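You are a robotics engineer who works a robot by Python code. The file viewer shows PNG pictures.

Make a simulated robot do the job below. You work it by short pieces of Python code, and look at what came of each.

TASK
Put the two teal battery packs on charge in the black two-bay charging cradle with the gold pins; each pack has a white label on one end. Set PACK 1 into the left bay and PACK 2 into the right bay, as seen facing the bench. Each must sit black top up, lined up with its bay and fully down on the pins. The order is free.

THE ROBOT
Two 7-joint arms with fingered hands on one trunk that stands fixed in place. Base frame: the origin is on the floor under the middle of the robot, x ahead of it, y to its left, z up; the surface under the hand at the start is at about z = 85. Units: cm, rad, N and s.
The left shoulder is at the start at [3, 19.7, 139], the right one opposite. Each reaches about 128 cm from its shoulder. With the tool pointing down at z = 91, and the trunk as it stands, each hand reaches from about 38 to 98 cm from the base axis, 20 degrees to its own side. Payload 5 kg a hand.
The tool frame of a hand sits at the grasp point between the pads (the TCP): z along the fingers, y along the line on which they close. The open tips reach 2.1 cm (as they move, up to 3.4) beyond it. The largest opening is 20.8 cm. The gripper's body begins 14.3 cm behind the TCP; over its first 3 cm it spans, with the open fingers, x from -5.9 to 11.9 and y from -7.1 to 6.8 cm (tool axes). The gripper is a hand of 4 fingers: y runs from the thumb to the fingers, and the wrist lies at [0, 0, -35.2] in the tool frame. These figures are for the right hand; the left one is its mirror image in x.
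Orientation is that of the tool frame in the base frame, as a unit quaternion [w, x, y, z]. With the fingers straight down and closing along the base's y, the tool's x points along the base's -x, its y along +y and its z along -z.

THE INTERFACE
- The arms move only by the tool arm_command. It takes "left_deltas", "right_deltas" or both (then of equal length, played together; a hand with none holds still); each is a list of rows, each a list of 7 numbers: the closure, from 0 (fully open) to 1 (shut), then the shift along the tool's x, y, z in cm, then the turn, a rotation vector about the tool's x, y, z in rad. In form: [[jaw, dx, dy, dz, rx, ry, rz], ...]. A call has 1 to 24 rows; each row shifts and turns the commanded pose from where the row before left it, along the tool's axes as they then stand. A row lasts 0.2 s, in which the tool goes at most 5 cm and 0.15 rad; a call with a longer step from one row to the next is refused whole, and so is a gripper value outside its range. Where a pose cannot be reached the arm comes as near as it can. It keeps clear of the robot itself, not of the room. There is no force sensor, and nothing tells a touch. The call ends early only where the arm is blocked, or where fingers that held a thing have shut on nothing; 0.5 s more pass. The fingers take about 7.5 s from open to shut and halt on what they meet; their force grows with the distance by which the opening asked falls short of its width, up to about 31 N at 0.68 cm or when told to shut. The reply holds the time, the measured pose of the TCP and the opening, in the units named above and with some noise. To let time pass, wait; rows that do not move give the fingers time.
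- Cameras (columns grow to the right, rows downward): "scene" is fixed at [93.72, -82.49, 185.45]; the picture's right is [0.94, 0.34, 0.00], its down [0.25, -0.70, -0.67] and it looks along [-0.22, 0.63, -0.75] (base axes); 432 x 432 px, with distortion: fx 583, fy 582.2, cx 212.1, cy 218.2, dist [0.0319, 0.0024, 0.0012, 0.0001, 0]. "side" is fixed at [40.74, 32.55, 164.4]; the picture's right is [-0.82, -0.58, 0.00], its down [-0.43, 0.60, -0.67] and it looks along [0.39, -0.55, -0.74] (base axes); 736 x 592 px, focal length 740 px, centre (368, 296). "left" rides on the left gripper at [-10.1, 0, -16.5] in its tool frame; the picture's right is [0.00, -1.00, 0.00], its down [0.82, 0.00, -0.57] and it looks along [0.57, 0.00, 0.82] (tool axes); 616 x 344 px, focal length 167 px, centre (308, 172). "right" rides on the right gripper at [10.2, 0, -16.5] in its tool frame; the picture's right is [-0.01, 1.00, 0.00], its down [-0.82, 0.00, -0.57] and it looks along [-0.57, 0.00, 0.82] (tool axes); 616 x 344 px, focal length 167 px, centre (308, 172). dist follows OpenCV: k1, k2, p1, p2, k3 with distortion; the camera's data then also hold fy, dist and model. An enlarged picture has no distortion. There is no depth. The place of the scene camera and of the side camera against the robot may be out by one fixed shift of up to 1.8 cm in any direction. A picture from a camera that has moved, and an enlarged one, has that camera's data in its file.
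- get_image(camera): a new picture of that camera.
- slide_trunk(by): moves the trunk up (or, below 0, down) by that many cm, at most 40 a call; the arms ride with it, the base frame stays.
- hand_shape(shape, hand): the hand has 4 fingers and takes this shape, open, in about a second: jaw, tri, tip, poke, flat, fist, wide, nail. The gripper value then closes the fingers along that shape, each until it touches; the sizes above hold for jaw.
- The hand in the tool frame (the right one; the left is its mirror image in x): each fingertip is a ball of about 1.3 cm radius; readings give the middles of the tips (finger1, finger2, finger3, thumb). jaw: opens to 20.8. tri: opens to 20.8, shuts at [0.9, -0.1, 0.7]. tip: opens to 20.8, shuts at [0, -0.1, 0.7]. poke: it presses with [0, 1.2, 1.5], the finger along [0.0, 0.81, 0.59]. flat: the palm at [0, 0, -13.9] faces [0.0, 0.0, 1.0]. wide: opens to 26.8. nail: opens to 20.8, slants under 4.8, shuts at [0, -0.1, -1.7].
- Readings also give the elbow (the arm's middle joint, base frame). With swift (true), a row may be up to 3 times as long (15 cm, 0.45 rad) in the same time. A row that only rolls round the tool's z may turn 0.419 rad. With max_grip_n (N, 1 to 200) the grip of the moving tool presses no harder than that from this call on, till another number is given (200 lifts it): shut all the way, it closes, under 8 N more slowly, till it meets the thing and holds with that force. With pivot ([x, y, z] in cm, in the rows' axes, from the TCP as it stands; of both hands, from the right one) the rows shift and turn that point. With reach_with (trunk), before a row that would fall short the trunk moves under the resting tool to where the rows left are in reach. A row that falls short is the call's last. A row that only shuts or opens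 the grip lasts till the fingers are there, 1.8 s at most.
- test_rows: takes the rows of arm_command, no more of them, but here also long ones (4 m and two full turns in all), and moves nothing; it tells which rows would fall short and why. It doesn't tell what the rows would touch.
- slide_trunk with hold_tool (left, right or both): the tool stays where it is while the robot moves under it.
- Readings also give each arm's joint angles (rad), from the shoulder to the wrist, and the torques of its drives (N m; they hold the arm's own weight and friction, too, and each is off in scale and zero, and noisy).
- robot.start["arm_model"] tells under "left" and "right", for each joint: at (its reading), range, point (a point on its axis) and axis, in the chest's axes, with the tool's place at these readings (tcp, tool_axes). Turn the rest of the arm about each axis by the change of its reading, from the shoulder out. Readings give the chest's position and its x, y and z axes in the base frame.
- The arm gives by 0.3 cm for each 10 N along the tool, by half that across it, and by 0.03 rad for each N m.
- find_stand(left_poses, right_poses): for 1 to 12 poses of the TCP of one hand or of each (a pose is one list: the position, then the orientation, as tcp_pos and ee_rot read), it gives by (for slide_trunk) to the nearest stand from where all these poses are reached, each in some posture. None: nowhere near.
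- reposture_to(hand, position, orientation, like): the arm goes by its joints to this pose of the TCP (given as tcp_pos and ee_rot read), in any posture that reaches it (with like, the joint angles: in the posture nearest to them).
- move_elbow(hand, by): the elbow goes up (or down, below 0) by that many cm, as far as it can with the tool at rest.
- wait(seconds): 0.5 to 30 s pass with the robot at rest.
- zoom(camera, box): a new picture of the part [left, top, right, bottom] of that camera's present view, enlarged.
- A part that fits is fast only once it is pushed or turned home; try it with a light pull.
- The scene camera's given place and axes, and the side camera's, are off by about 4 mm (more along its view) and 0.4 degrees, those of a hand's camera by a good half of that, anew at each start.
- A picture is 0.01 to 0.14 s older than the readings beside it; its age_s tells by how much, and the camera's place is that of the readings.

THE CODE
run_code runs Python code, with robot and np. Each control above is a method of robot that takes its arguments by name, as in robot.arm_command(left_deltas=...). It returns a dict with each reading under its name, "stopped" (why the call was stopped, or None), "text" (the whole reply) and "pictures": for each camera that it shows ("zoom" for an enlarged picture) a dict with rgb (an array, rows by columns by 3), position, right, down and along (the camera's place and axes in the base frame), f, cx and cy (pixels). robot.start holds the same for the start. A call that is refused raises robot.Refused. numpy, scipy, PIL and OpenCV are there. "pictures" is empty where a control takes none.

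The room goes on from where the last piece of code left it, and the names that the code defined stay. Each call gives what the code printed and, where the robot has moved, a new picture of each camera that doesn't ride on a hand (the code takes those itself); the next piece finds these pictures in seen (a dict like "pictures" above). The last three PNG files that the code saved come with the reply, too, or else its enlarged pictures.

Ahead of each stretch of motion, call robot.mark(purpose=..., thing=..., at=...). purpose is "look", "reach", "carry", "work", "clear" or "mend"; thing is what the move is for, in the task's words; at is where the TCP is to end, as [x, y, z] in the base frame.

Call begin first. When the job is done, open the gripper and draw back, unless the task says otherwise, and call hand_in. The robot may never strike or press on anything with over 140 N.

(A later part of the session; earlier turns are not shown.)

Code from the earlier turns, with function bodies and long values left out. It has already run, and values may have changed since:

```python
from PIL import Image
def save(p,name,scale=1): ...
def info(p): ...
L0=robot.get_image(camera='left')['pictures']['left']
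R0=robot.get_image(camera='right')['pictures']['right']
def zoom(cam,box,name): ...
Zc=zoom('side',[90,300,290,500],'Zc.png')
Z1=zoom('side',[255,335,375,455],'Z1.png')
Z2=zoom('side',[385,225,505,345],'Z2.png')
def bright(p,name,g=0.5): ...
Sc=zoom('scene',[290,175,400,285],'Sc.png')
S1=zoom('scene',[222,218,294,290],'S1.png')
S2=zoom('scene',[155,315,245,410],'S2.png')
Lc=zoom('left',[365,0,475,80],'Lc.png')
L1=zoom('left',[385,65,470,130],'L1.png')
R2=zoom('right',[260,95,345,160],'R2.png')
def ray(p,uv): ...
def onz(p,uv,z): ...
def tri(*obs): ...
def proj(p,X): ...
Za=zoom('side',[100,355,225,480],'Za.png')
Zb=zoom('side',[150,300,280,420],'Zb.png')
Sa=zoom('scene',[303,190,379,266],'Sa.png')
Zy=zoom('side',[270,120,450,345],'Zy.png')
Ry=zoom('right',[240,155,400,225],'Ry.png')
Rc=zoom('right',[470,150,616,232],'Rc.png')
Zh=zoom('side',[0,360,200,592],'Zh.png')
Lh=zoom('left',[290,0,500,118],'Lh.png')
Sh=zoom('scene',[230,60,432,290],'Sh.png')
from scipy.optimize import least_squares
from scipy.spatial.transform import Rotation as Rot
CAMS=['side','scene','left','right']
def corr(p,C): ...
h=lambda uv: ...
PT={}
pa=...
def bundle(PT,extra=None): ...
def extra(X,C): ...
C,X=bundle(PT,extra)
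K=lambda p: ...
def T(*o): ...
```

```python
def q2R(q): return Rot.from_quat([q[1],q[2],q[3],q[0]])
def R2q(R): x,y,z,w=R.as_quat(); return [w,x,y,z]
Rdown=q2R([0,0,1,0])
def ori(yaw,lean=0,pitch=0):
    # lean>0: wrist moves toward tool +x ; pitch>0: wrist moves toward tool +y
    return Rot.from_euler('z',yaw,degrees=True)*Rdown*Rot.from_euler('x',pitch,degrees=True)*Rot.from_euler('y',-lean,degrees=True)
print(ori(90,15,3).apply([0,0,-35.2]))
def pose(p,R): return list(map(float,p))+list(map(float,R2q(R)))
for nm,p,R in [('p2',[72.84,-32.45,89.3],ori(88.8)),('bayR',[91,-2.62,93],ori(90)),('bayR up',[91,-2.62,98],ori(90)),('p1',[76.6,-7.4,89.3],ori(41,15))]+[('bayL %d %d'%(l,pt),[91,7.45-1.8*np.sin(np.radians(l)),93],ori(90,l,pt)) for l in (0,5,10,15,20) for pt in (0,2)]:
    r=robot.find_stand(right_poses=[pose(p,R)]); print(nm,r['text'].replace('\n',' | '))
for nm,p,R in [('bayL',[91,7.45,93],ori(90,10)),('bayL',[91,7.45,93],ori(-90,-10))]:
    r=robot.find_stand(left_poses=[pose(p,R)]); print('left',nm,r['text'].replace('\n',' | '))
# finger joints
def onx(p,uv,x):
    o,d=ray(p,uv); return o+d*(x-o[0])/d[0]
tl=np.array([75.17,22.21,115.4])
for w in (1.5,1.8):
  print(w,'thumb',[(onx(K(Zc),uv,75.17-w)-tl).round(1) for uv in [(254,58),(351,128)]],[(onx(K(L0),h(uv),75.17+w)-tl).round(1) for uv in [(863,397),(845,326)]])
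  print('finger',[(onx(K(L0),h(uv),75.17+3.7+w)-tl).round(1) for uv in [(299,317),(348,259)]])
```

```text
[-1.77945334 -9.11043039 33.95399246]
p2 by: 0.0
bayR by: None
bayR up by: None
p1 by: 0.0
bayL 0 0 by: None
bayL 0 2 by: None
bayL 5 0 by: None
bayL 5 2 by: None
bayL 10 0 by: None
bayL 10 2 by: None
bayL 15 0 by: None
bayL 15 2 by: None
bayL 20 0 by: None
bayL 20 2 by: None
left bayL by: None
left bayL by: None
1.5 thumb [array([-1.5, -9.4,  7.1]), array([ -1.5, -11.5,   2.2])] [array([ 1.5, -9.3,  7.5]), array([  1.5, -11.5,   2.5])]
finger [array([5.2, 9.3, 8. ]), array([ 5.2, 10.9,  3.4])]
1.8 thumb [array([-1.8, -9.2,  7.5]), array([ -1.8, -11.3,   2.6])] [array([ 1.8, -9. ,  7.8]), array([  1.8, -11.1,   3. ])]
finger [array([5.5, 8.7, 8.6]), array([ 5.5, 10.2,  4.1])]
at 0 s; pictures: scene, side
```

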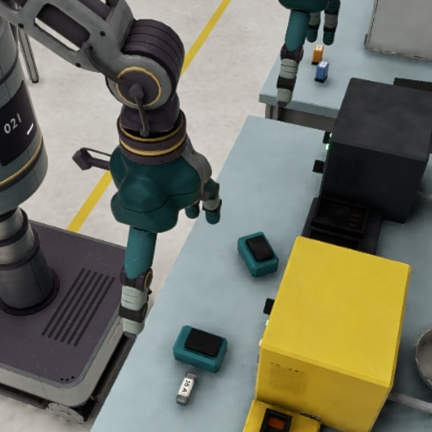

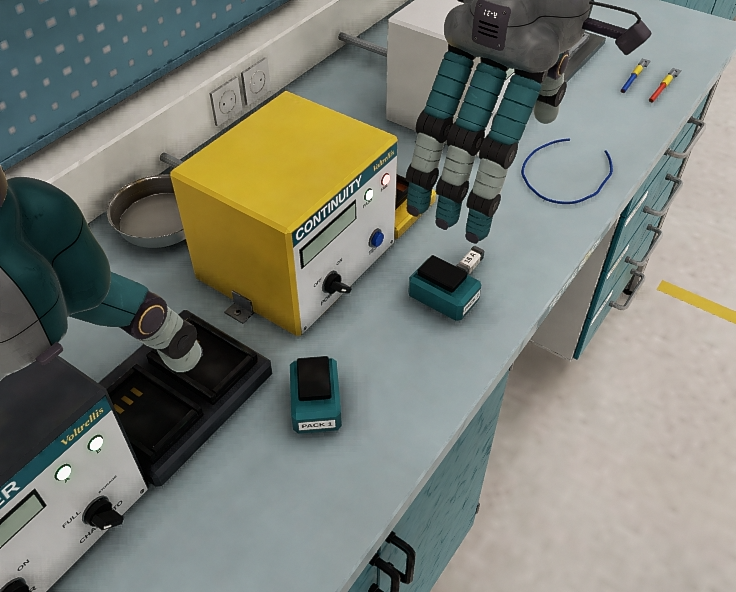

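```python
S=robot.start
def rows_to(p0,R0_,wps,jaw=0):
    rows=[];p=np.array(p0,float);R=R0_
    for q,Q in wps:
        rows.append([jaw]+list(map(float,R.inv().apply(np.array(q)-p)))+list(map(float,(R.inv()*Q).as_rotvec())));p=np.array(q,float);R=Q
    return rows
pr=np.array(S['right_tcp_pos']);Rr=q2R(S['right_ee_rot']);pl=np.array(S['left_tcp_pos']);Rl=q2R(S['left_ee_rot'])
r=robot.test_rows(right_deltas=rows_to(pr,Rr,[([72.84,-32.45,98],ori(88.8)),([72.84,-32.45,89.3],ori(88.8)),([73,-10,98],ori(90)),([91,-2.62,98],ori(90)),([91,-2.62,93],ori(90))]));print(r['text'])
r=robot.test_rows(left_deltas=rows_to(pl,Rl,[([76,0,105],ori(-90)),([91,7.45,98],ori(-90)),([91,7.45,93],ori(-90))]));print(r['text'])
for hand,y,yaw,l in [('right',-2.62,90,0),('right',-2.62,90,15),('right',7.45,90,0),('right',7.45,90,15),('right',7.45,90,25),('left',7.45,-90,0),('left',7.45,-90,-10),('left',7.45,90,0),('left',7.45,90,10),('left',-2.62,-90,0)]:
    out=[]
    for pt in (0,2,4,6,8,10,14,20):
        r=robot.find_stand(**{hand+'_poses':[pose([91,y,93],ori(yaw,l,pt*np.sign(yaw)))]}); out.append((pt,r['by']))
    print(hand,y,yaw,l,out)
```

```text
every row is in reach
right fingertips at the last pose, as now bent (base frame): [[79.2, -6.2, 92.3], [79.2, -2.5, 92.3], [79.2, 1.2, 92.3], [102.7, -2.5, 92.6]]
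every row is in reach
left fingertips at the last pose, as now bent (base frame): [[102.6, 3.9, 92.5], [102.6, 7.6, 92.5], [102.6, 11.3, 92.5], [78.9, 7.6, 92.7]]
right -2.62 90 0 [(0, None), (2, None), (4, -10.0), (6, 0.0), (8, 0.0), (10, 0.0), (14, -10.0), (20, -10.0)]
right -2.62 90 15 [(0, None), (2, -10.0), (4, -10.0), (6, -10.0), (8, -10.0), (10, -10.0), (14, -10.0), (20, -10.0)]
right 7.45 90 0 [(0, None), (2, None), (4, None), (6, None), (8, -10.0), (10, 0.0), (14, -10.0), (20, -10.0)]
right 7.45 90 15 [(0, None), (2, None), (4, -10.0), (6, -10.0), (8, -10.0), (10, -10.0), (14, -10.0), (20, -10.0)]
right 7.45 90 25 [(0, None), (2, None), (4, -10.0), (6, -10.0), (8, -10.0), (10, -10.0), (14, -10.0), (20, -10.0)]
left 7.45 -90 0 [(0, None), (2, -10.0), (4, 0.0), (6, 0.0), (8, 0.0), (10, 0.0), (14, -10.0), (20, -10.0)]
left 7.45 -90 -10 [(0, None), (2, None), (4, -10.0), (6, 0.0), (8, -10.0), (10, -10.0), (14, -10.0), (20, -10.0)]
left 7.45 90 0 [(0, None), (2, -10.0), (4, 0.0), (6, 0.0), (8, 0.0), (10, 0.0), (14, -10.0), (20, -10.0)]
left 7.45 90 10 [(0, None), (2, None), (4, -10.0), (6, 0.0), (8, -10.0), (10, -10.0), (14, -10.0), (20, -10.0)]
left -2.62 -90 0 [(0, None), (2, None), (4, None), (6, -10.0), (8, 0.0), (10, 0.0), (14, -10.0), (20, -10.0)]
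at 0 s; pictures: scene, side
```

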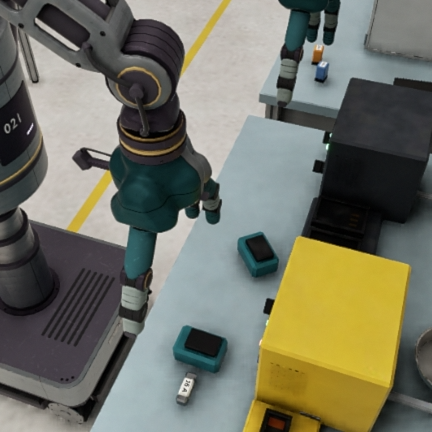

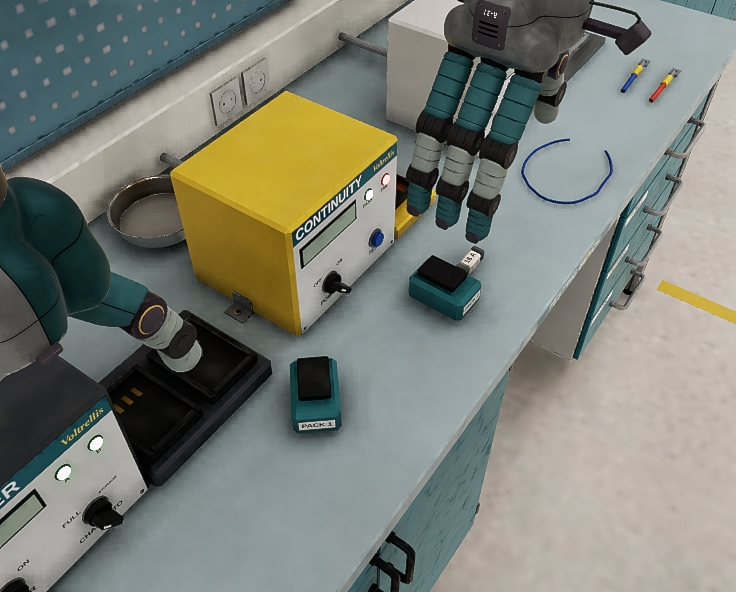

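```python
def ok(r): return r['text'].startswith('every row')
for y,l,pt in [(-2.62,0,0),(-2.62,0,2),(7.45,0,0),(7.45,10,0),(7.45,10,2),(7.45,15,0),(7.45,15,2),(7.45,20,0)]:
    out=[]
    for x in (90,91,92,93,94):
        r=robot.test_rows(right_deltas=rows_to(pr,Rr,[([72.84,-32.45,98],ori(88.8)),([73,-10,98],ori(90)),([x,y,98],ori(90,l,pt)),([x,y,92.5],ori(90,l,pt))]));out.append((x,ok(r)))
    print('right',y,l,pt,out, r['text'][:200].replace('\n','|'))
for yaw,l,pt in [(-90,0,0),(-90,-10,0),(90,0,0),(90,10,0)]:
    out=[]
    for x in (90,91,92,93,94):
        r=robot.test_rows(left_deltas=rows_to(pl,Rl,[([76.6,-7.4,100],ori(yaw-49,l)),([76.6,-7.4,89],ori(yaw-49,l)),([76.6,-7.4,98],ori(yaw-49,l)),([x,7.45,98],ori(yaw,l,pt)),([x,7.45,92.5],ori(yaw,l,pt))]));out.append((x,ok(r)))
    print('left',yaw,l,pt,out, r['text'][:200].replace('\n','|'))
```

```text
right -2.62 0 0 [(90, True), (91, True), (92, True), (93, True), (94, False)] right hand would fall short: row 4 (row 4: the arm is stretched; short by 4.6 cm and 0.0 rad; the last pose is in reach with the trunk moved by -5.0 cm; with reach_with the robot looks for a place fro
right -2.62 0 2 [(90, True), (91, True), (92, True), (93, True), (94, True)] every row is in reach|right fingertips at the last pose, as now bent (base frame): [[82.2, -6.2, 91.4], [82.2, -2.5, 91.4], [82.2, 1.2, 91.4], [105.7, -2.5, 92.6]]
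right 7.45 0 0 [(90, True), (91, True), (92, False), (93, False), (94, False)] right hand would fall short: row 3, 4 (row 3: the arm is stretched; short by 2.8 cm and 0.0 rad; no clear posture reaches the last pose from here; it does with the tool turned by [0.367, -0.367, 0.0] 
right 7.45 10 0 [(90, True), (91, True), (92, True), (93, False), (94, False)] right hand would fall short: row 3, 4 (row 3: the arm is stretched; short by 1.2 cm and 0.0 rad; no clear posture reaches the last pose from here; it does with the tool turned by [0.0, -0.262, -0.052]
right 7.45 10 2 [(90, True), (91, True), (92, True), (93, True), (94, False)] right hand would fall short: row 4 (row 4: the arm is stretched; short by 0.8 cm and 0.0 rad; the last pose is in reach with the trunk moved by -5.0 cm; with reach_with the robot looks for a place fro
right 7.45 15 0 [(90, True), (91, True), (92, True), (93, True), (94, False)] right hand would fall short: row 3, 4 (row 3: the arm is stretched; short by 0.5 cm and 0.0 rad; the last pose is in reach with the trunk moved by -10.0 cm; with reach_with the robot looks for a place
right 7.45 15 2 [(90, True), (91, True), (92, True), (93, True), (94, True)] every row is in reach|right fingertips at the last pose, as now bent (base frame): [[82.2, 4.2, 90.5], [82.2, 7.8, 91.5], [82.2, 11.4, 92.5], [105.7, 7.7, 92.6]]
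right 7.45 20 0 [(90, True), (91, True), (92, True), (93, True), (94, False)] right hand would fall short: row 4 (row 4: the arm is stretched; short by 2.8 cm and 0.0 rad; the last pose is in reach with the trunk moved by -5.0 cm; with reach_with the robot looks for a place fro
left -90 0 0 [(90, True), (91, True), (92, True), (93, True), (94, True)] every row is in reach|left fingertips at the last pose, as now bent (base frame): [[105.6, 3.9, 92.0], [105.6, 7.6, 92.0], [105.6, 11.3, 92.0], [81.9, 7.6, 92.2]]
left -90 -10 0 [(90, True), (91, True), (92, True), (93, True), (94, False)] left hand would fall short: row 4, 5 (row 4: the arm is stretched; short by 0.6 cm and 0.017 rad; the last pose is in reach with the trunk moved by -10.0 cm; with reach_with the robot looks for a plac
left 90 0 0 [(90, True), (91, True), (92, True), (93, True), (94, False)] left hand would fall short: row 4, 5 (row 4: joint 7 at its end (1 is at the shoulder); short by 0.7 cm and 0.017 rad; another posture of the arm reaches the last pose; with reach_with the robot looks
left 90 10 0 [(90, True), (91, False), (92, False), (93, False), (94, False)] left hand would fall short: row 4, 5 (row 4: joint 7 at its end (1 is at the shoulder); short by 2.5 cm and 0.087 rad; the last pose is in reach with the trunk moved by -10.0 cm; with reach_with the r
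at 0 s; pictures: scene, side
```

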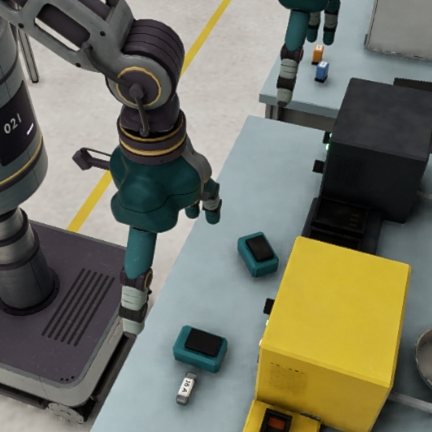

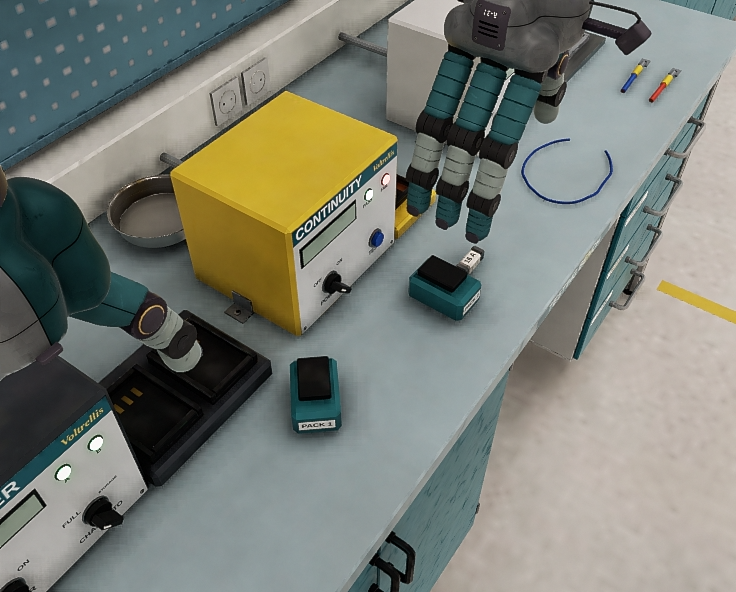

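```python
print('button',T((Zy,(420,315)),(Ry,(266,98))),'knob tip',T((Zy,(325,449)),(Ry,(431,80))))
print('charger knob',T((Zh,(274,426)),(Rc,(147,67))))
from scipy.interpolate import CubicSpline, PchipInterpolator
from scipy.spatial.transform import Slerp
cmd={'p':pr.copy(),'R':Rdown,'jaw':0.0}
def mkrows(P,Rs,J):
    rows=[];p=cmd['p'];R=cmd['R']
    for q,Q,j in zip(P,Rs,J):
        d=R.inv().apply(np.array(q)-p);w=(R.inv()*Q).as_rotvec()
        assert np.linalg.norm(d)<5 and np.linalg.norm(w)<0.15,(d,w)
        rows.append([float(j)]+list(map(float,d))+list(map(float,w)));p=np.array(q,float);R=Q
    return rows
def show(r):
    for k in ('stopped','t','right_tcp_pos','right_ee_rot','right_opening','right_fingertips','right_joint angles','right_joint torques','right_elbow','chest position'): print(k,r.get(k))
    print('pos err',(np.array(r['right_tcp_pos'])-cmd['p']).round(2),'rot err deg',np.degrees((q2R(r['right_ee_rot'])*cmd['R'].inv()).as_rotvec()).round(2))
def go(P,Rs,J,test=False,**kw):
    global last
    rows=mkrows(P,Rs,J)
    t=robot.test_rows(right_deltas=rows)
    if test or not ok(t): print(t['text']); return None
    r=robot.arm_command(right_deltas=rows,**kw)
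    cmd.update(p=np.array(P[-1],float),R=Rs[-1],jaw=J[-1]); last=r; show(r); return r
def ease(n,a=0.25):
    t=np.linspace(0,1,2001);v=np.minimum(1,np.minimum(t,1-t)/a);v=v*v*(3-2*v)+0.03
    s=np.cumsum(v);s=(s-s[0])/(s[-1]-s[0]);return np.interp(np.arange(1,n+1)/n,t,s)
def bez(pts,s):
    pts=np.array(pts,float);u=np.linspace(0,1,400);n=len(pts)-1
    from math import comb
    B=sum(comb(n,i)*((u**i)*(1-u)**(n-i))[:,None]*pts[i] for i in range(n+1))
    L=np.r_[0,np.cumsum(np.linalg.norm(np.diff(B,axis=0),axis=1))];L/=max(L[-1],1e-9)
    return np.stack([np.interp(s,L,B[:,k]) for k in range(3)],1)
def slerp(A,B,s): 
    w=(A.inv()*B).as_rotvec(); return [A*Rot.from_rotvec(w*x) for x in s]
n=18;s=ease(n)
P=bez([cmd['p'],[70,-32.5,106],[72.75,-32.45,101],[72.75,-32.45,95]],s)
Rs=slerp(cmd['R'],ori(88.8),np.r_[ease(15),1,1,1]);J=np.minimum(0.45,0.03*np.arange(1,n+1))
go(P,Rs,J,test=True);print(P.round(1))
```

```text
button (array([ 84.05, -32.39,  90.13]), [0.05, 0.05]) knob tip (array([ 82.03, -20.85,  90.77]), [0.01, 0.01])
charger knob (array([82.15, 20.31, 90.61]), [0.01, 0.01])
every row is in reach
right fingertips at the last pose, as now bent (base frame): [[60.9, -35.9, 94.3], [61.0, -32.2, 94.3], [61.1, -28.5, 94.3], [84.5, -32.7, 94.6]]
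[[ 67.9 -32.7 112.3]
 [ 68.  -32.6 111.9]
 [ 68.3 -32.6 111.2]
 [ 68.7 -32.6 110.1]
 [ 69.1 -32.6 108.8]
 [ 69.6 -32.6 107.6]
 [ 70.1 -32.5 106.3]
 [ 70.6 -32.5 105.1]
 [ 71.  -32.5 103.8]
 [ 71.4 -32.5 102.6]
 [ 71.8 -32.5 101.3]
 [ 72.1 -32.5 100. ]
 [ 72.4 -32.5  98.7]
 [ 72.6 -32.5  97.4]
 [ 72.7 -32.5  96.3]
 [ 72.7 -32.5  95.5]
 [ 72.7 -32.5  95.1]
 [ 72.8 -32.4  95. ]]
at 0 s; pictures: scene, side
```

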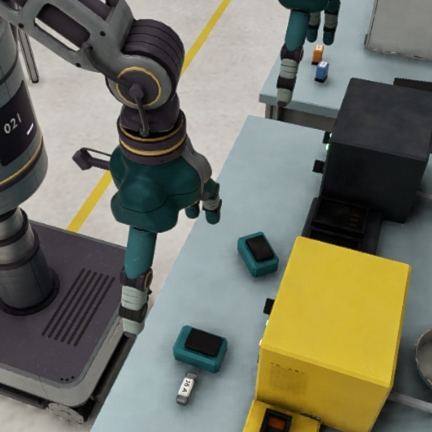

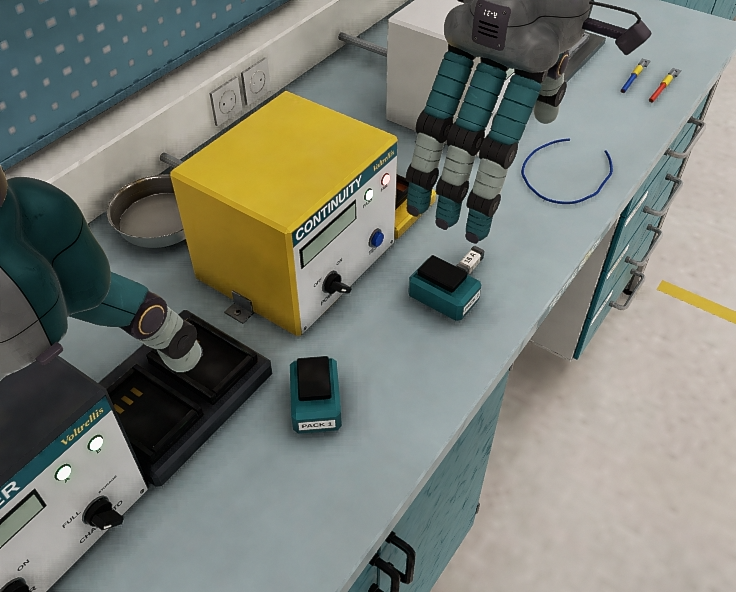

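```python
robot.mark(purpose='reach',thing='PACK 2',at=[72.8,-32.45,89.3])
r=robot.hand_shape(shape='tip',hand='right');show(r)
```

```text
stopped None
t 0.9
right_tcp_pos [67.86, -32.62, 112.38]
right_ee_rot [0.0, 0.001, 1.0, 0.0]
right_opening 20.79
right_fingertips [[3.66, 16.18, -1.8], [-0.06, 11.59, 0.76], [-3.66, 16.16, -1.8], [-0.04, -12.03, 0.64]]
right_joint angles [0.23, 0.552, 0.12, 1.735, -0.539, 0.885, -1.347]
right_joint torques [-16.79, -41.41, 9.86, -13.88, -0.32, 0.24, 0.21]
right_elbow [31.03, -38.47, 173.13]
chest position [0.62, -0.14, 138.76]
pos err [0.01 0.04 0.02] rot err deg [ 0.    0.   -0.11]
at 1 s; pictures: scene, side
```

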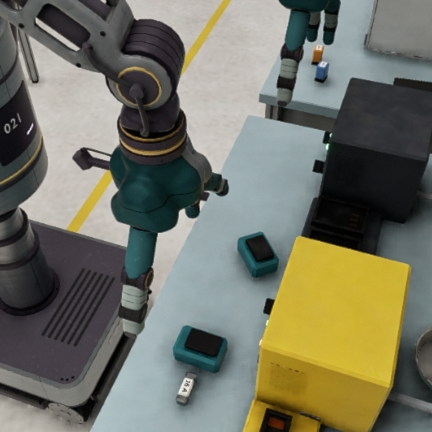

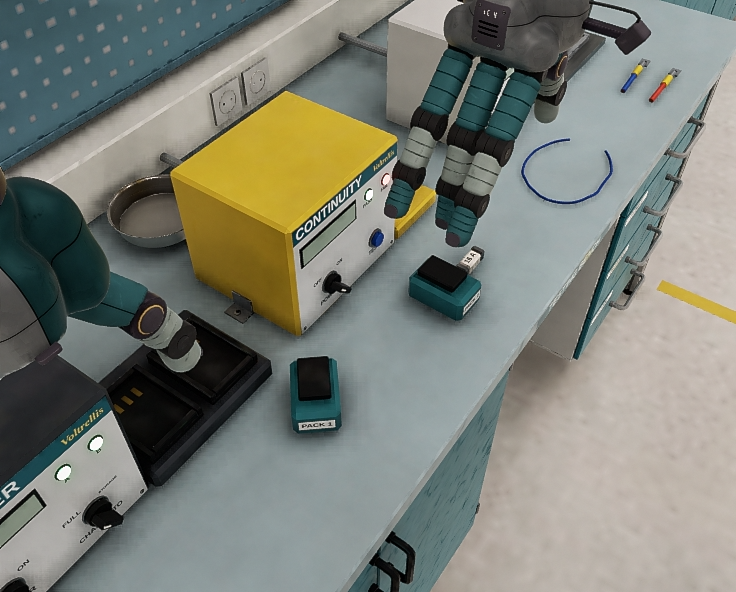

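```python
r=go(P,Rs,[0.45]*n)
def img(cam):
    p=robot.get_image(camera=cam)['pictures'][cam];p['cam']=cam;return p
def zoom(cam,box,name=None,g=1,scale=1):
    p=robot.zoom(camera=cam,box=[int(round(b)) for b in box])['pictures']['zoom'];p['cam']=cam
    if name:
        a=((p['rgb']/255.0)**g*255).astype(np.uint8);im=Image.fromarray(a)
        if scale!=1: im=im.resize((int(im.width*scale),int(im.height*scale)),Image.LANCZOS)
        im.save(name)
    return p
Ra=img('right');save(Ra,'Ra.png',2);print(info(Ra))
c=proj(K(Ra),[72.84,-32.45,87.5])[0];print(c)
Ra2=zoom('right',[c[0]-60,c[1]-34,c[0]+60,c[1]+34],'Ra2.png',0.7,2)
```

```text
stopped None
t 5.4
right_tcp_pos [72.62, -32.42, 95.01]
right_ee_rot [-0.001, -0.699, 0.715, -0.001]
right_opening 11.41
right_fingertips [[3.7, 16.47, -1.97], [0.0, 6.96, 0.82], [-3.77, 16.47, -1.97], [-0.07, -7.23, 0.66]]
right_joint angles [0.442, 0.892, 0.342, 1.588, -0.892, 0.82, -2.683]
right_joint torques [-18.81, -47.35, 14.52, -10.42, -0.16, 0.66, 0.16]
right_elbow [39.75, -43.89, 159.02]
chest position [0.65, -0.15, 138.76]
pos err [-0.13  0.03  0.01] rot err deg [-0.16  0.   -0.1 ]
{'position': [72.49, -42.64, 111.52], 'right': [-0.9996, 0.0277, 0.0009], 'down': [0.0233, 0.8206, 0.571], 'along': [0.015, 0.5708, -0.821], 'f': 167.2, 'cx': 308.0, 'cy': 172.0, 'age_s': 0.053, 'cam': 'right'}
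[306.78422611 137.58869192]
at 5 s; pictures: scene, side, Ra.png, Ra2.png
```

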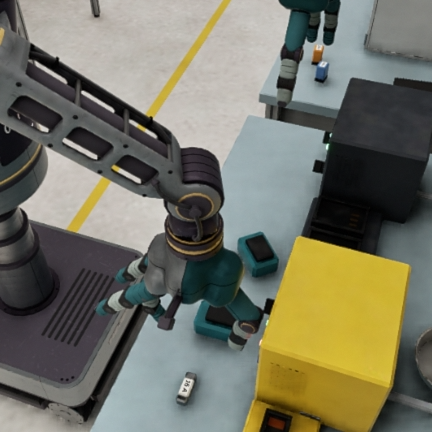

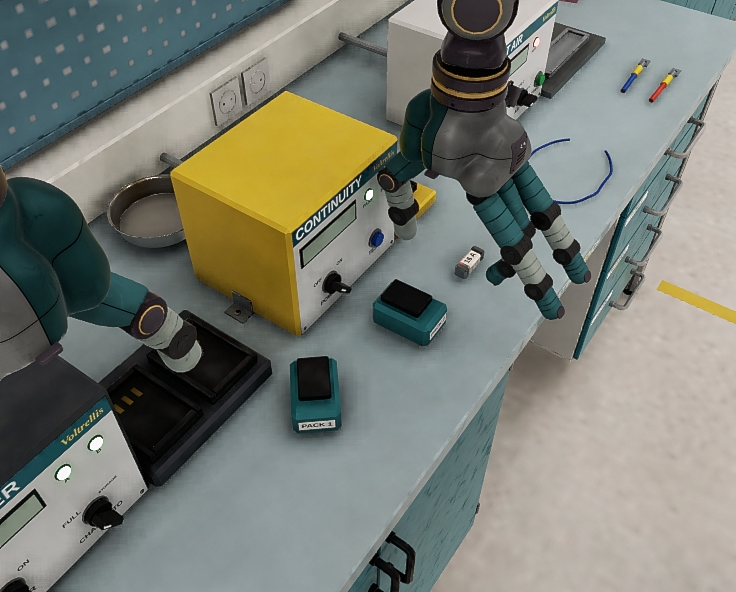

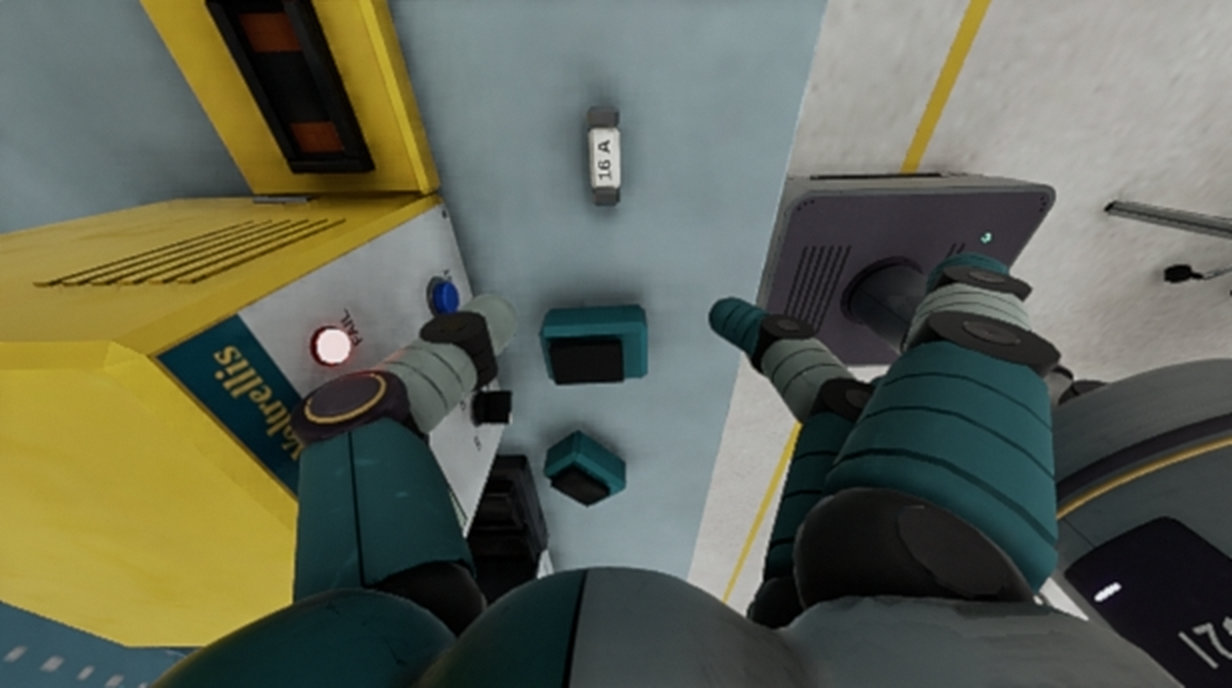

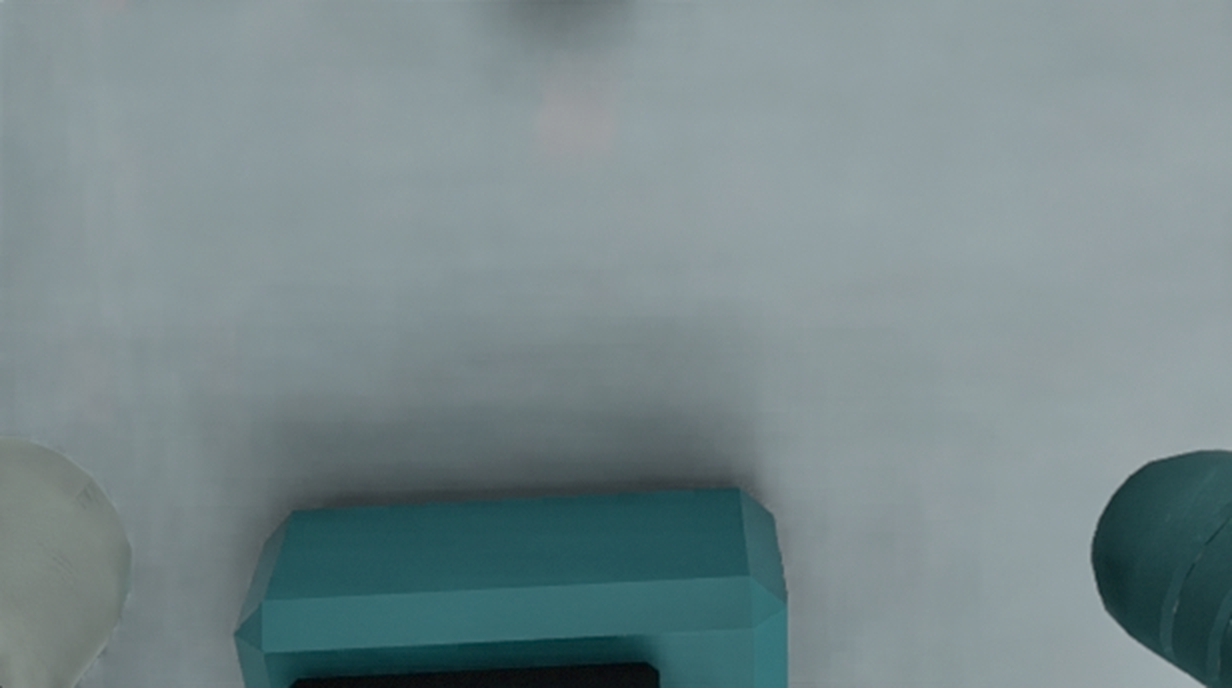

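```python
Z2b=zoom('side',[350,252,470,372],'Z2b.png',0.75)
Ra2=zoom('right',[245,143,350,201],'Ra2.png',0.7,2)
Z1b=zoom('side',[255,335,375,455])
print('P1 change',np.abs(Z1b['rgb'].astype(float)-Z1['rgb'])[90:500,230:510].mean())
Ra1=zoom('right',[238,205,343,263],'Ra1.png',0.7,2)
print(info(Ra2))
```

```text
P1 change 4.6277584204413476
{'position': [72.49, -42.64, 111.52], 'right': [-0.9996, 0.0277, 0.0009], 'down': [0.0233, 0.8206, 0.571], 'along': [0.015, 0.5708, -0.821], 'f': 980.9, 'cx': 369.6, 'cy': 172.0, 'age_s': 0.053, 'cam': 'right'}
at 5 s; pictures: Z2b.png, Ra2.png, Ra1.png
```

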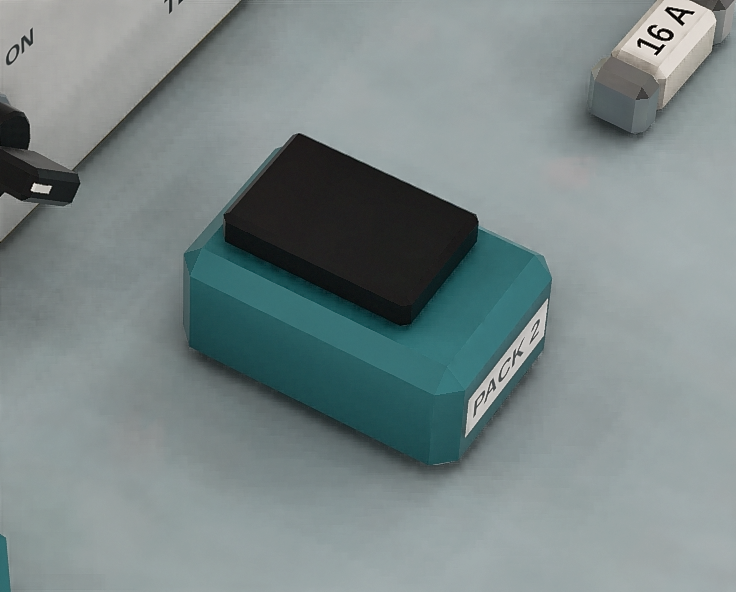

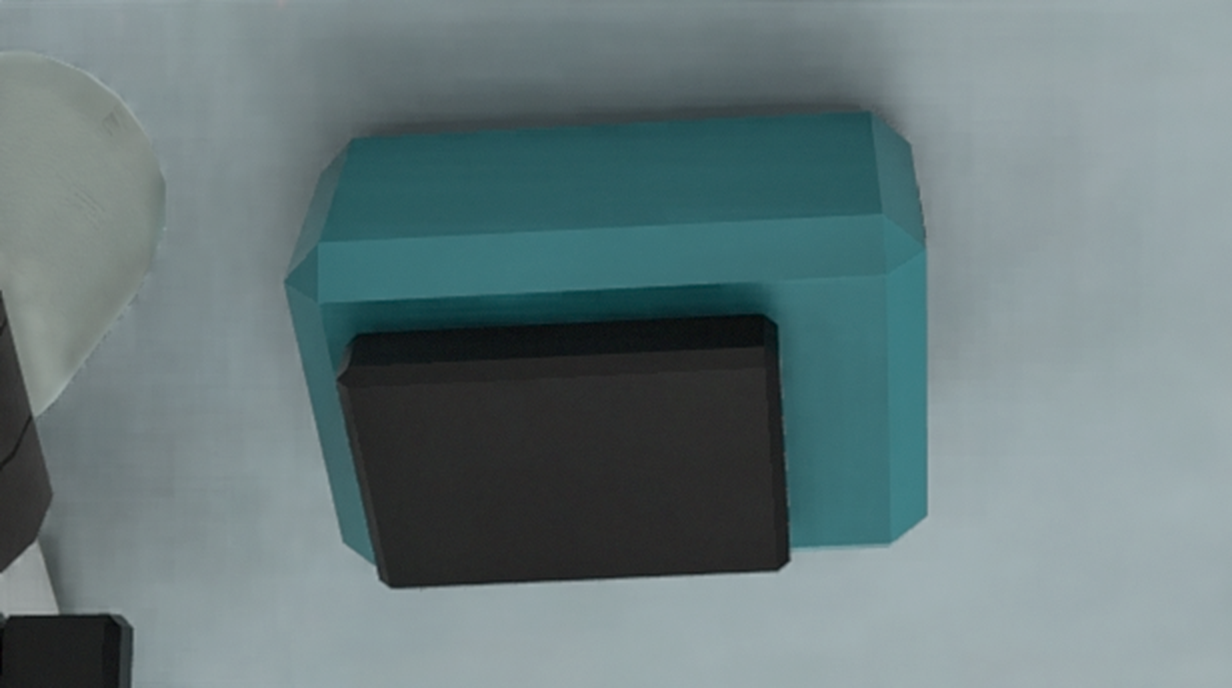

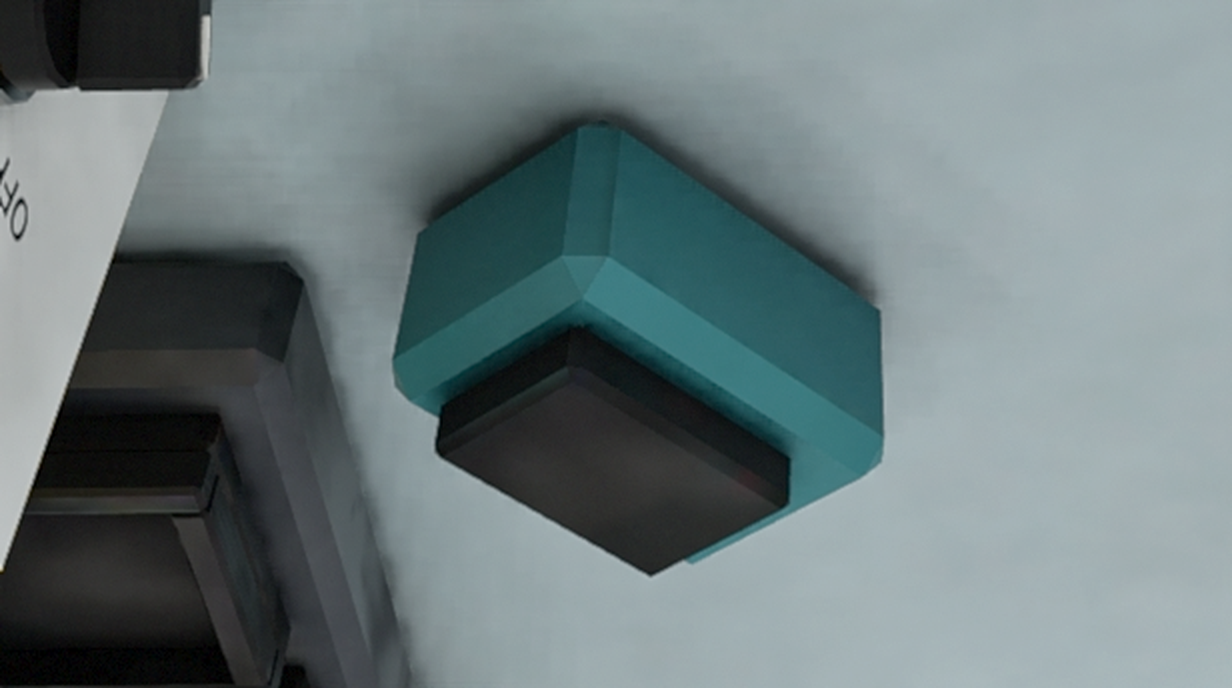

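```python
def vert(code,D):
    a,b,H,c=D;sx=1 if code[0]=='+' else -1;sy=1 if code[1]=='+' else -1;f=code[2];z=c if code.endswith('b') else H-c
    return np.array({'e':(sx*a,sy*(b-c),z),'s':(sx*(a-c),sy*b,z),'t':(sx*(a-c),sy*(b-c),H)}[f])
H2=lambda d:{k:h(v) for k,v in d.items()}
OB={'p2':[(Ra2,H2({'+-sb':(352,138),'--sb':(870,112),'--eb':(909,143),'+-eb':(323,172),'+-s':(319,242),'--s':(884,213),'+-e':(286,282),'--e':(926,248),'+-t':(319,303),'--t':(887,274),'-+t':(890,544),'-+e':(927,515),'++e':(343,541)}),1),
 (Z2b,{'++s':(190,277),'++e':(184,253),'++t':(201,249),'++sb':(190,347),'-+s':(433,395),'-+e':(463,392),'-+t':(445,366),'-+sb':(429,464),'-+eb':(458,461),'--e':(551,281)},1.5)],
 'p1':[(Z1,{'-+s':(252,399),'-+e':(275,421),'-+t':(274,387),'-+sb':(260,468),'-+eb':(282,487),'++s':(243,147),'++t':(266,127),'+-s':(475,127),'+-t':(451,113),'--s':(497,379),'--e':(477,403),'--sb':(499,447),'--eb':(478,470)},1.5),
 (L1,{'-+s':(204,187),'-+e':(195,204),'-+sb':(174,175),'-+eb':(167,192),'++s':(380,62),'++t':(393,76),'++sb':(337,55),'++e':(399,64)},1.5),
 (S1,{'++s':(342,247),'++t':(326,243),'++e':(334,264),'+-s':(184,299),'+-t':(200,283),'+-e':(207,305),'+-eb':(203,358),'+-sb':(180,349),'++eb':(328,317),'--s':(94,137),'--sb':(92,188)},1.5),
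 (Ra1,H2({'+-e':(563,256),'+-s':(608,256),'+-t':(582,300),'+-eb':(578,125),'+-sb':(620,126),'++eb':(419,233),'++e':(393,358),'--sb':(880,310),'--s':(883,435)}),1)]}
PT2={k:v for k,v in PT.items() if not k.startswith(('p1b','p2b'))}
PT2['y5']=PT['y5']+[(Ra,h((444,213)),1)];PT2['y7']=PT['y7']+[(Ra,h((157,356)),1)];PT2['y8']=PT['y8']+[(Ra,h((238,315)),1)]
PT2['bR--']=[(Zb,(533,272),2),(Lc,(407,222),1.5),(Ra1,h((171,514)),1.5)]
PT2['bL--']=[(Za,(507,258),2),(Sa,h((141,329)),1.5),(Lc,(199,222),1.5)]
def bundle2():
    names=list(PT2);X0=np.array([tri(*[(K(p),uv) for p,uv,s in PT2[n]])[0] for n in names])
    def unpack(v):
        Cc={c:v[3+6*i:9+6*i].copy() for i,c in enumerate(CAMS)}
        for c in('side','scene'):Cc[c][:3]+=v[:3]
        return Cc,v[27:31],v[31],{'p1':v[32:35],'p2':v[35:38]},v[38:].reshape(-1,3)
    def res(v):
        Cc,D,zt,PS,Xs=unpack(v);r=[v[:3]];cache={}
        def k(p):
            if id(p) not in cache: cache[id(p)]=corr(p,Cc)
            return cache[id(p)]
        for i,c in enumerate(CAMS):
            kk=1 if i<2 else 0.55
            r.append(v[3+6*i:6+6*i]/(0.25*kk));r.append(v[6+6*i:9+6*i]/(0.0045*kk))
        for n_,x in zip(names,Xs):
            for p,uv,s in PT2[n_]: r.append((proj(k(p),x)[0]-uv)/s/1.5)
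        for n_ in OB:
            x,y,yaw=PS[n_];Rz=Rot.from_euler('z',yaw,degrees=True)
            for p,d,s in OB[n_]:
                W=Rz.apply([vert(c,D) for c in d])+[x,y,zt];r.append(((proj(k(p),W)-np.array(list(d.values())))/s/1.5).ravel())
        return np.concatenate(r)
    s=least_squares(res,np.r_[np.zeros(27),4.5,2.95,4,0.6,84.7,76.6,-7.4,-49,73.5,-26,0,X0.ravel()],loss='soft_l1')
    print('cost',s.cost,len(s.fun));Cc,D,zt,PS,Xs=unpack(s.x)
    return Cc,D,zt,PS,dict(zip(names,Xs))
C,D,zt,PS,X=bundle2()
for c in C: print(c,C[c][:3].round(2),np.degrees(C[c][3:]).round(2))
print(D.round(2),zt,PS);print({k:X[k].round(2) for k in ('bR--','bL--','pin5','pin7','c0','y6')})
print('knob',T((Zy,(325,449)),(Ry,(431,80))),T((Z2b,(41,189)),(Ra1,h((205,48)))))
print('thumb joints',[(lambda o,d:o+d*((-32.45-1.65)-o[1])/d[1])(*ray(K(Ra),h(uv))).round(1) for uv in [(345,398),(452,328)]])
```

```text
cost 20.178504361729342 311
side [-0.37  0.06 -0.56] [0.02 0.04 0.06]
scene [-0.28  0.03 -0.85] [-0.29 -0.11  0.12]
left [ 0.04  0.01 -0.21] [0.06 0.03 0.1 ]
right [ 0.13 -0.03  0.12] [ 0.03  0.21 -0.11]
[4.49 3.   4.2  0.6 ] 84.66924782954156 {'p1': array([ 76.7018905 ,  -7.2966407 , -49.12713868]), 'p2': array([ 74.4601967 , -25.51307199,   1.85665039])}
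{'bR--': array([86.16, -5.82, 89.4 ]), 'bL--': array([86.17,  4.22, 89.37]), 'pin5': array([94.92,  7.82, 88.52]), 'pin7': array([93.33,  7.2 , 88.5 ]), 'c0': array([ 85.09,  13.6 , 104.15]), 'y6': array([ 85.03, -14.98, 104.11])}
knob (array([ 82.07, -20.7 ,  90.87]), [0.01, 0.01]) (array([ 82.07, -20.72,  90.91]), [0.0, 0.0])
thumb joints [array([ 82.6, -34.1, 102.3]), array([ 80.5, -34.1,  97.5])]
at 5 s; pictures: none, as the robot has not moved
```

```python
Zt=zoom('side',[335,140,455,260],'Zt.png',0.7)
St=zoom('scene',[210,285,290,365],'St.png',0.7,2)
Rt=zoom('right',[135,135,285,225],'Rt.png',0.7,2)
```

```text
at 5 s; pictures: Zt.png, St.png, Rt.png
```

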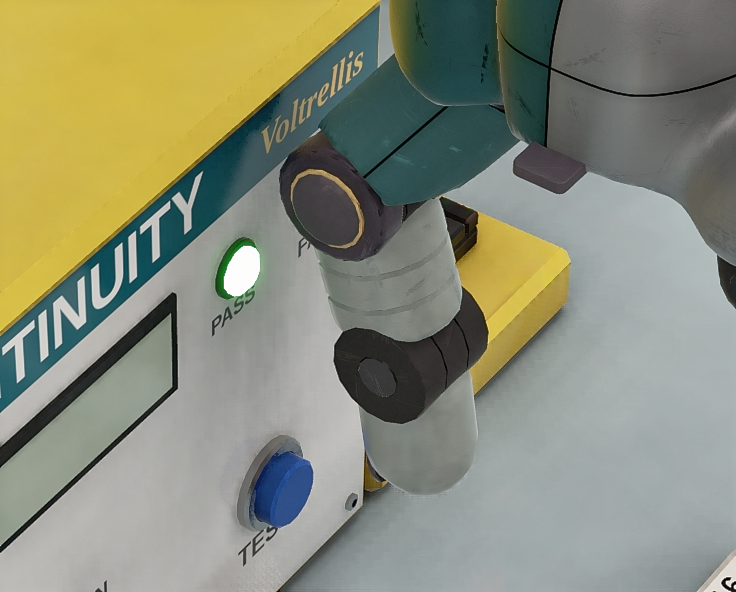

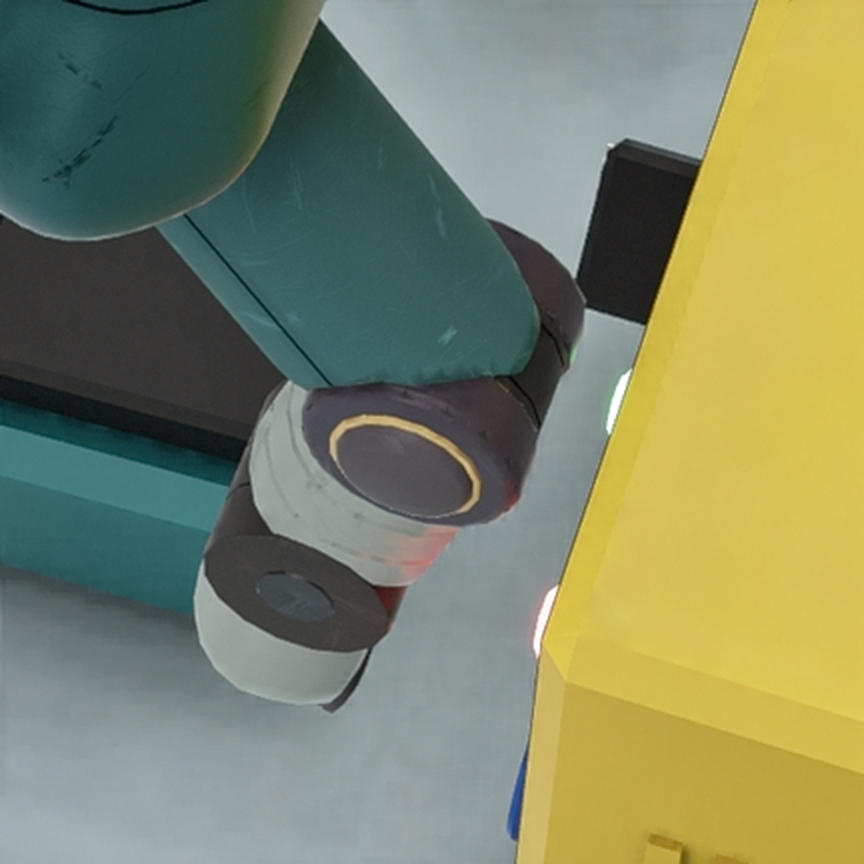

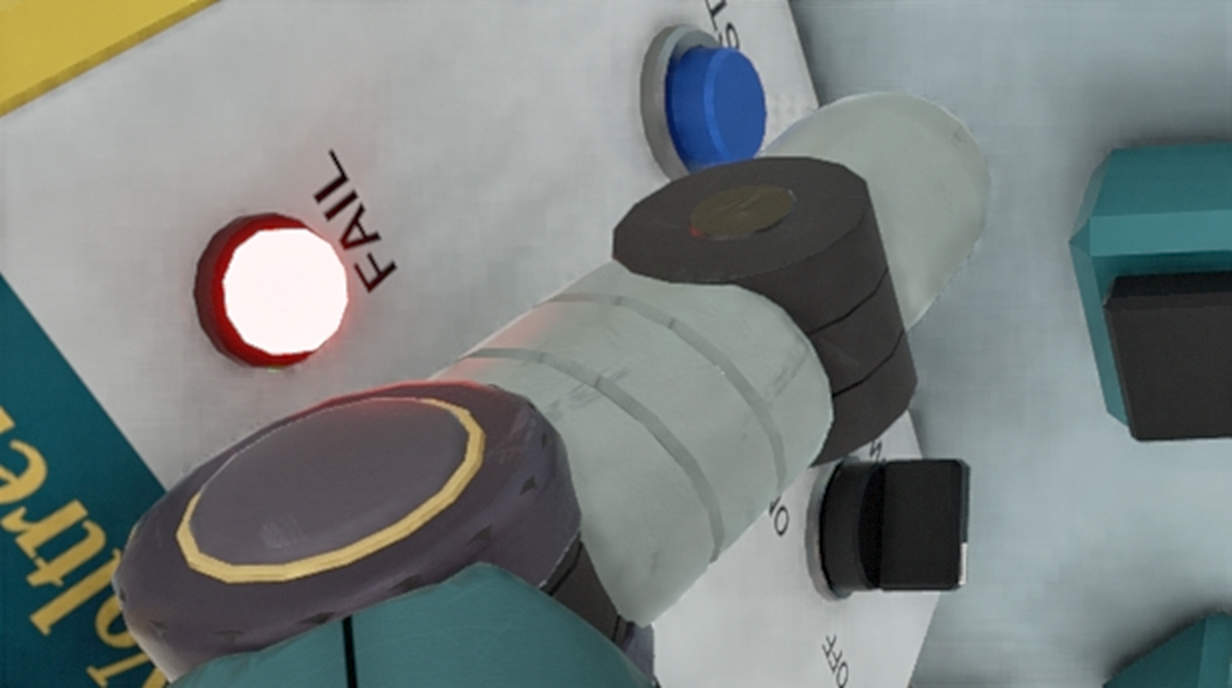

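```python
def ony(p,uv,y):
    o,d=ray(K(p),uv); return (o+d*(y-o[1])/d[1]).round(2)
pip=T((St,h((405,466))),(Rt,h((336,485))));dip=T((St,h((294,597))),(Rt,h((742,211))));print(pip,dip)
print('other side',ony(Zt,(327,208),-32.6+(-32.6-pip[0][1])),ony(Zt,(376,376),-32.6+(-32.6-dip[0][1])))
print('pip rim',[ony(St,h(uv),pip[0][1]+0.3) for uv in [(303,415),(525,490)]],[ony(Rt,h(uv),pip[0][1]+0.3) for uv in [(113,580),(570,470)]])
print('dip rim',[ony(St,h(uv),dip[0][1]) for uv in [(205,565),(386,625)]])
print('LED',T((Rt,h((287,290))),(Zy,(436,154))),T((Zt,(241,270)),(Ry,(294,193))))
print('knob',[onx(K(Rt),h(uv),82.1).round(2) for uv in [(966,462),(964,588)]],[onx(K(Z2b),uv,82.1).round(2) for uv in [(77,174),(80,184),(72,204),(25,180),(18,200)]])
tp=np.array(last['right_tcp_pos'])
print('finger',[ony(Ra,h(uv),-32.3-1.55)-tp for uv in [(848,398),(787,325)]])
print('outer finger',[ony(Ra,h(uv),-32.2-3.7-1.55)-tp for uv in [(992,336),(985,279),(945,533)]])
```

```text
(array([ 82.16, -34.47, 102.63]), [0.02, 0.02]) (array([ 80.51, -34.22,  97.4 ]), [0.03, 0.03])
other side [ 82.16 -30.73 102.73] [ 80.6  -30.98  97.47]
pip rim [array([ 80.47, -34.17, 102.63]), array([ 83.94, -34.17, 102.42])] [array([ 83.72, -34.17, 103.52]), array([ 80.29, -34.17, 102.19])]
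dip rim [array([ 79.04, -34.22,  97.48]), array([ 82.01, -34.22,  97.37])]
LED (array([ 84.8 , -34.56,  99.55]), [0.06, 0.06]) (array([ 84.81, -30.57,  99.43]), [0.02, 0.02])
knob [array([ 82.1 , -22.37,  89.27]), array([ 82.1 , -20.21,  91.18])] [array([ 82.1 , -22.4 ,  90.02]), array([ 82.1 , -22.53,  89.51]), array([ 82.1 , -22.14,  89.03]), array([ 82.1 , -20.07,  91.82]), array([ 82.1 , -19.73,  91.32])]
finger [array([-8.5 , -1.43,  7.57]), array([-8.43, -1.43,  2.5 ])]
outer finger [array([-10.16,  -5.03,   9.  ]), array([-13.13,  -5.03,   5.48]), array([-4.92, -5.03, 13.99])]
at 5 s; pictures: none, as the robot has not moved
```

```python
G2=np.array([73.0,-25.56,88.35]);RG2=ori(91.86,0,2)
robot.mark(purpose='reach',thing='PACK 2',at=G2.tolist())
n=11;s=ease(n)
P=bez([cmd['p'],[72.85,-27,94.6],[73.0,-25.56,94],[73.0,-25.56,92],G2],s)
Rs=slerp(cmd['R'],RG2,np.minimum(1,s*2))
r=go(P,Rs,[0.375]*n)
Rb=zoom('right',[205,105,411,220],'Rb.png',0.7,2)
Zt=zoom('side',[315,190,485,360],'Zt.png',0.7)
```

```text
stopped None
t 7.9
right_tcp_pos [72.83, -25.52, 88.57]
right_ee_rot [-0.012, 0.718, -0.696, 0.009]
right_opening 12.71
right_fingertips [[3.7, 16.47, -1.97], [0.02, 7.72, 0.77], [-3.77, 16.47, -1.97], [-0.02, -7.99, 0.63]]
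right_joint angles [0.351, 0.997, 0.283, 1.613, -0.99, 0.698, -2.559]
right_joint torques [-19.1, -48.21, 14.09, -8.91, -0.51, 0.44, 0.24]
right_elbow [43.59, -40.12, 155.68]
chest position [0.66, -0.12, 138.76]
pos err [-0.17  0.04  0.22] rot err deg [ 0.21  0.3  -0.07]
at 8 s; pictures: scene, side, Rb.png, Zt.png
```

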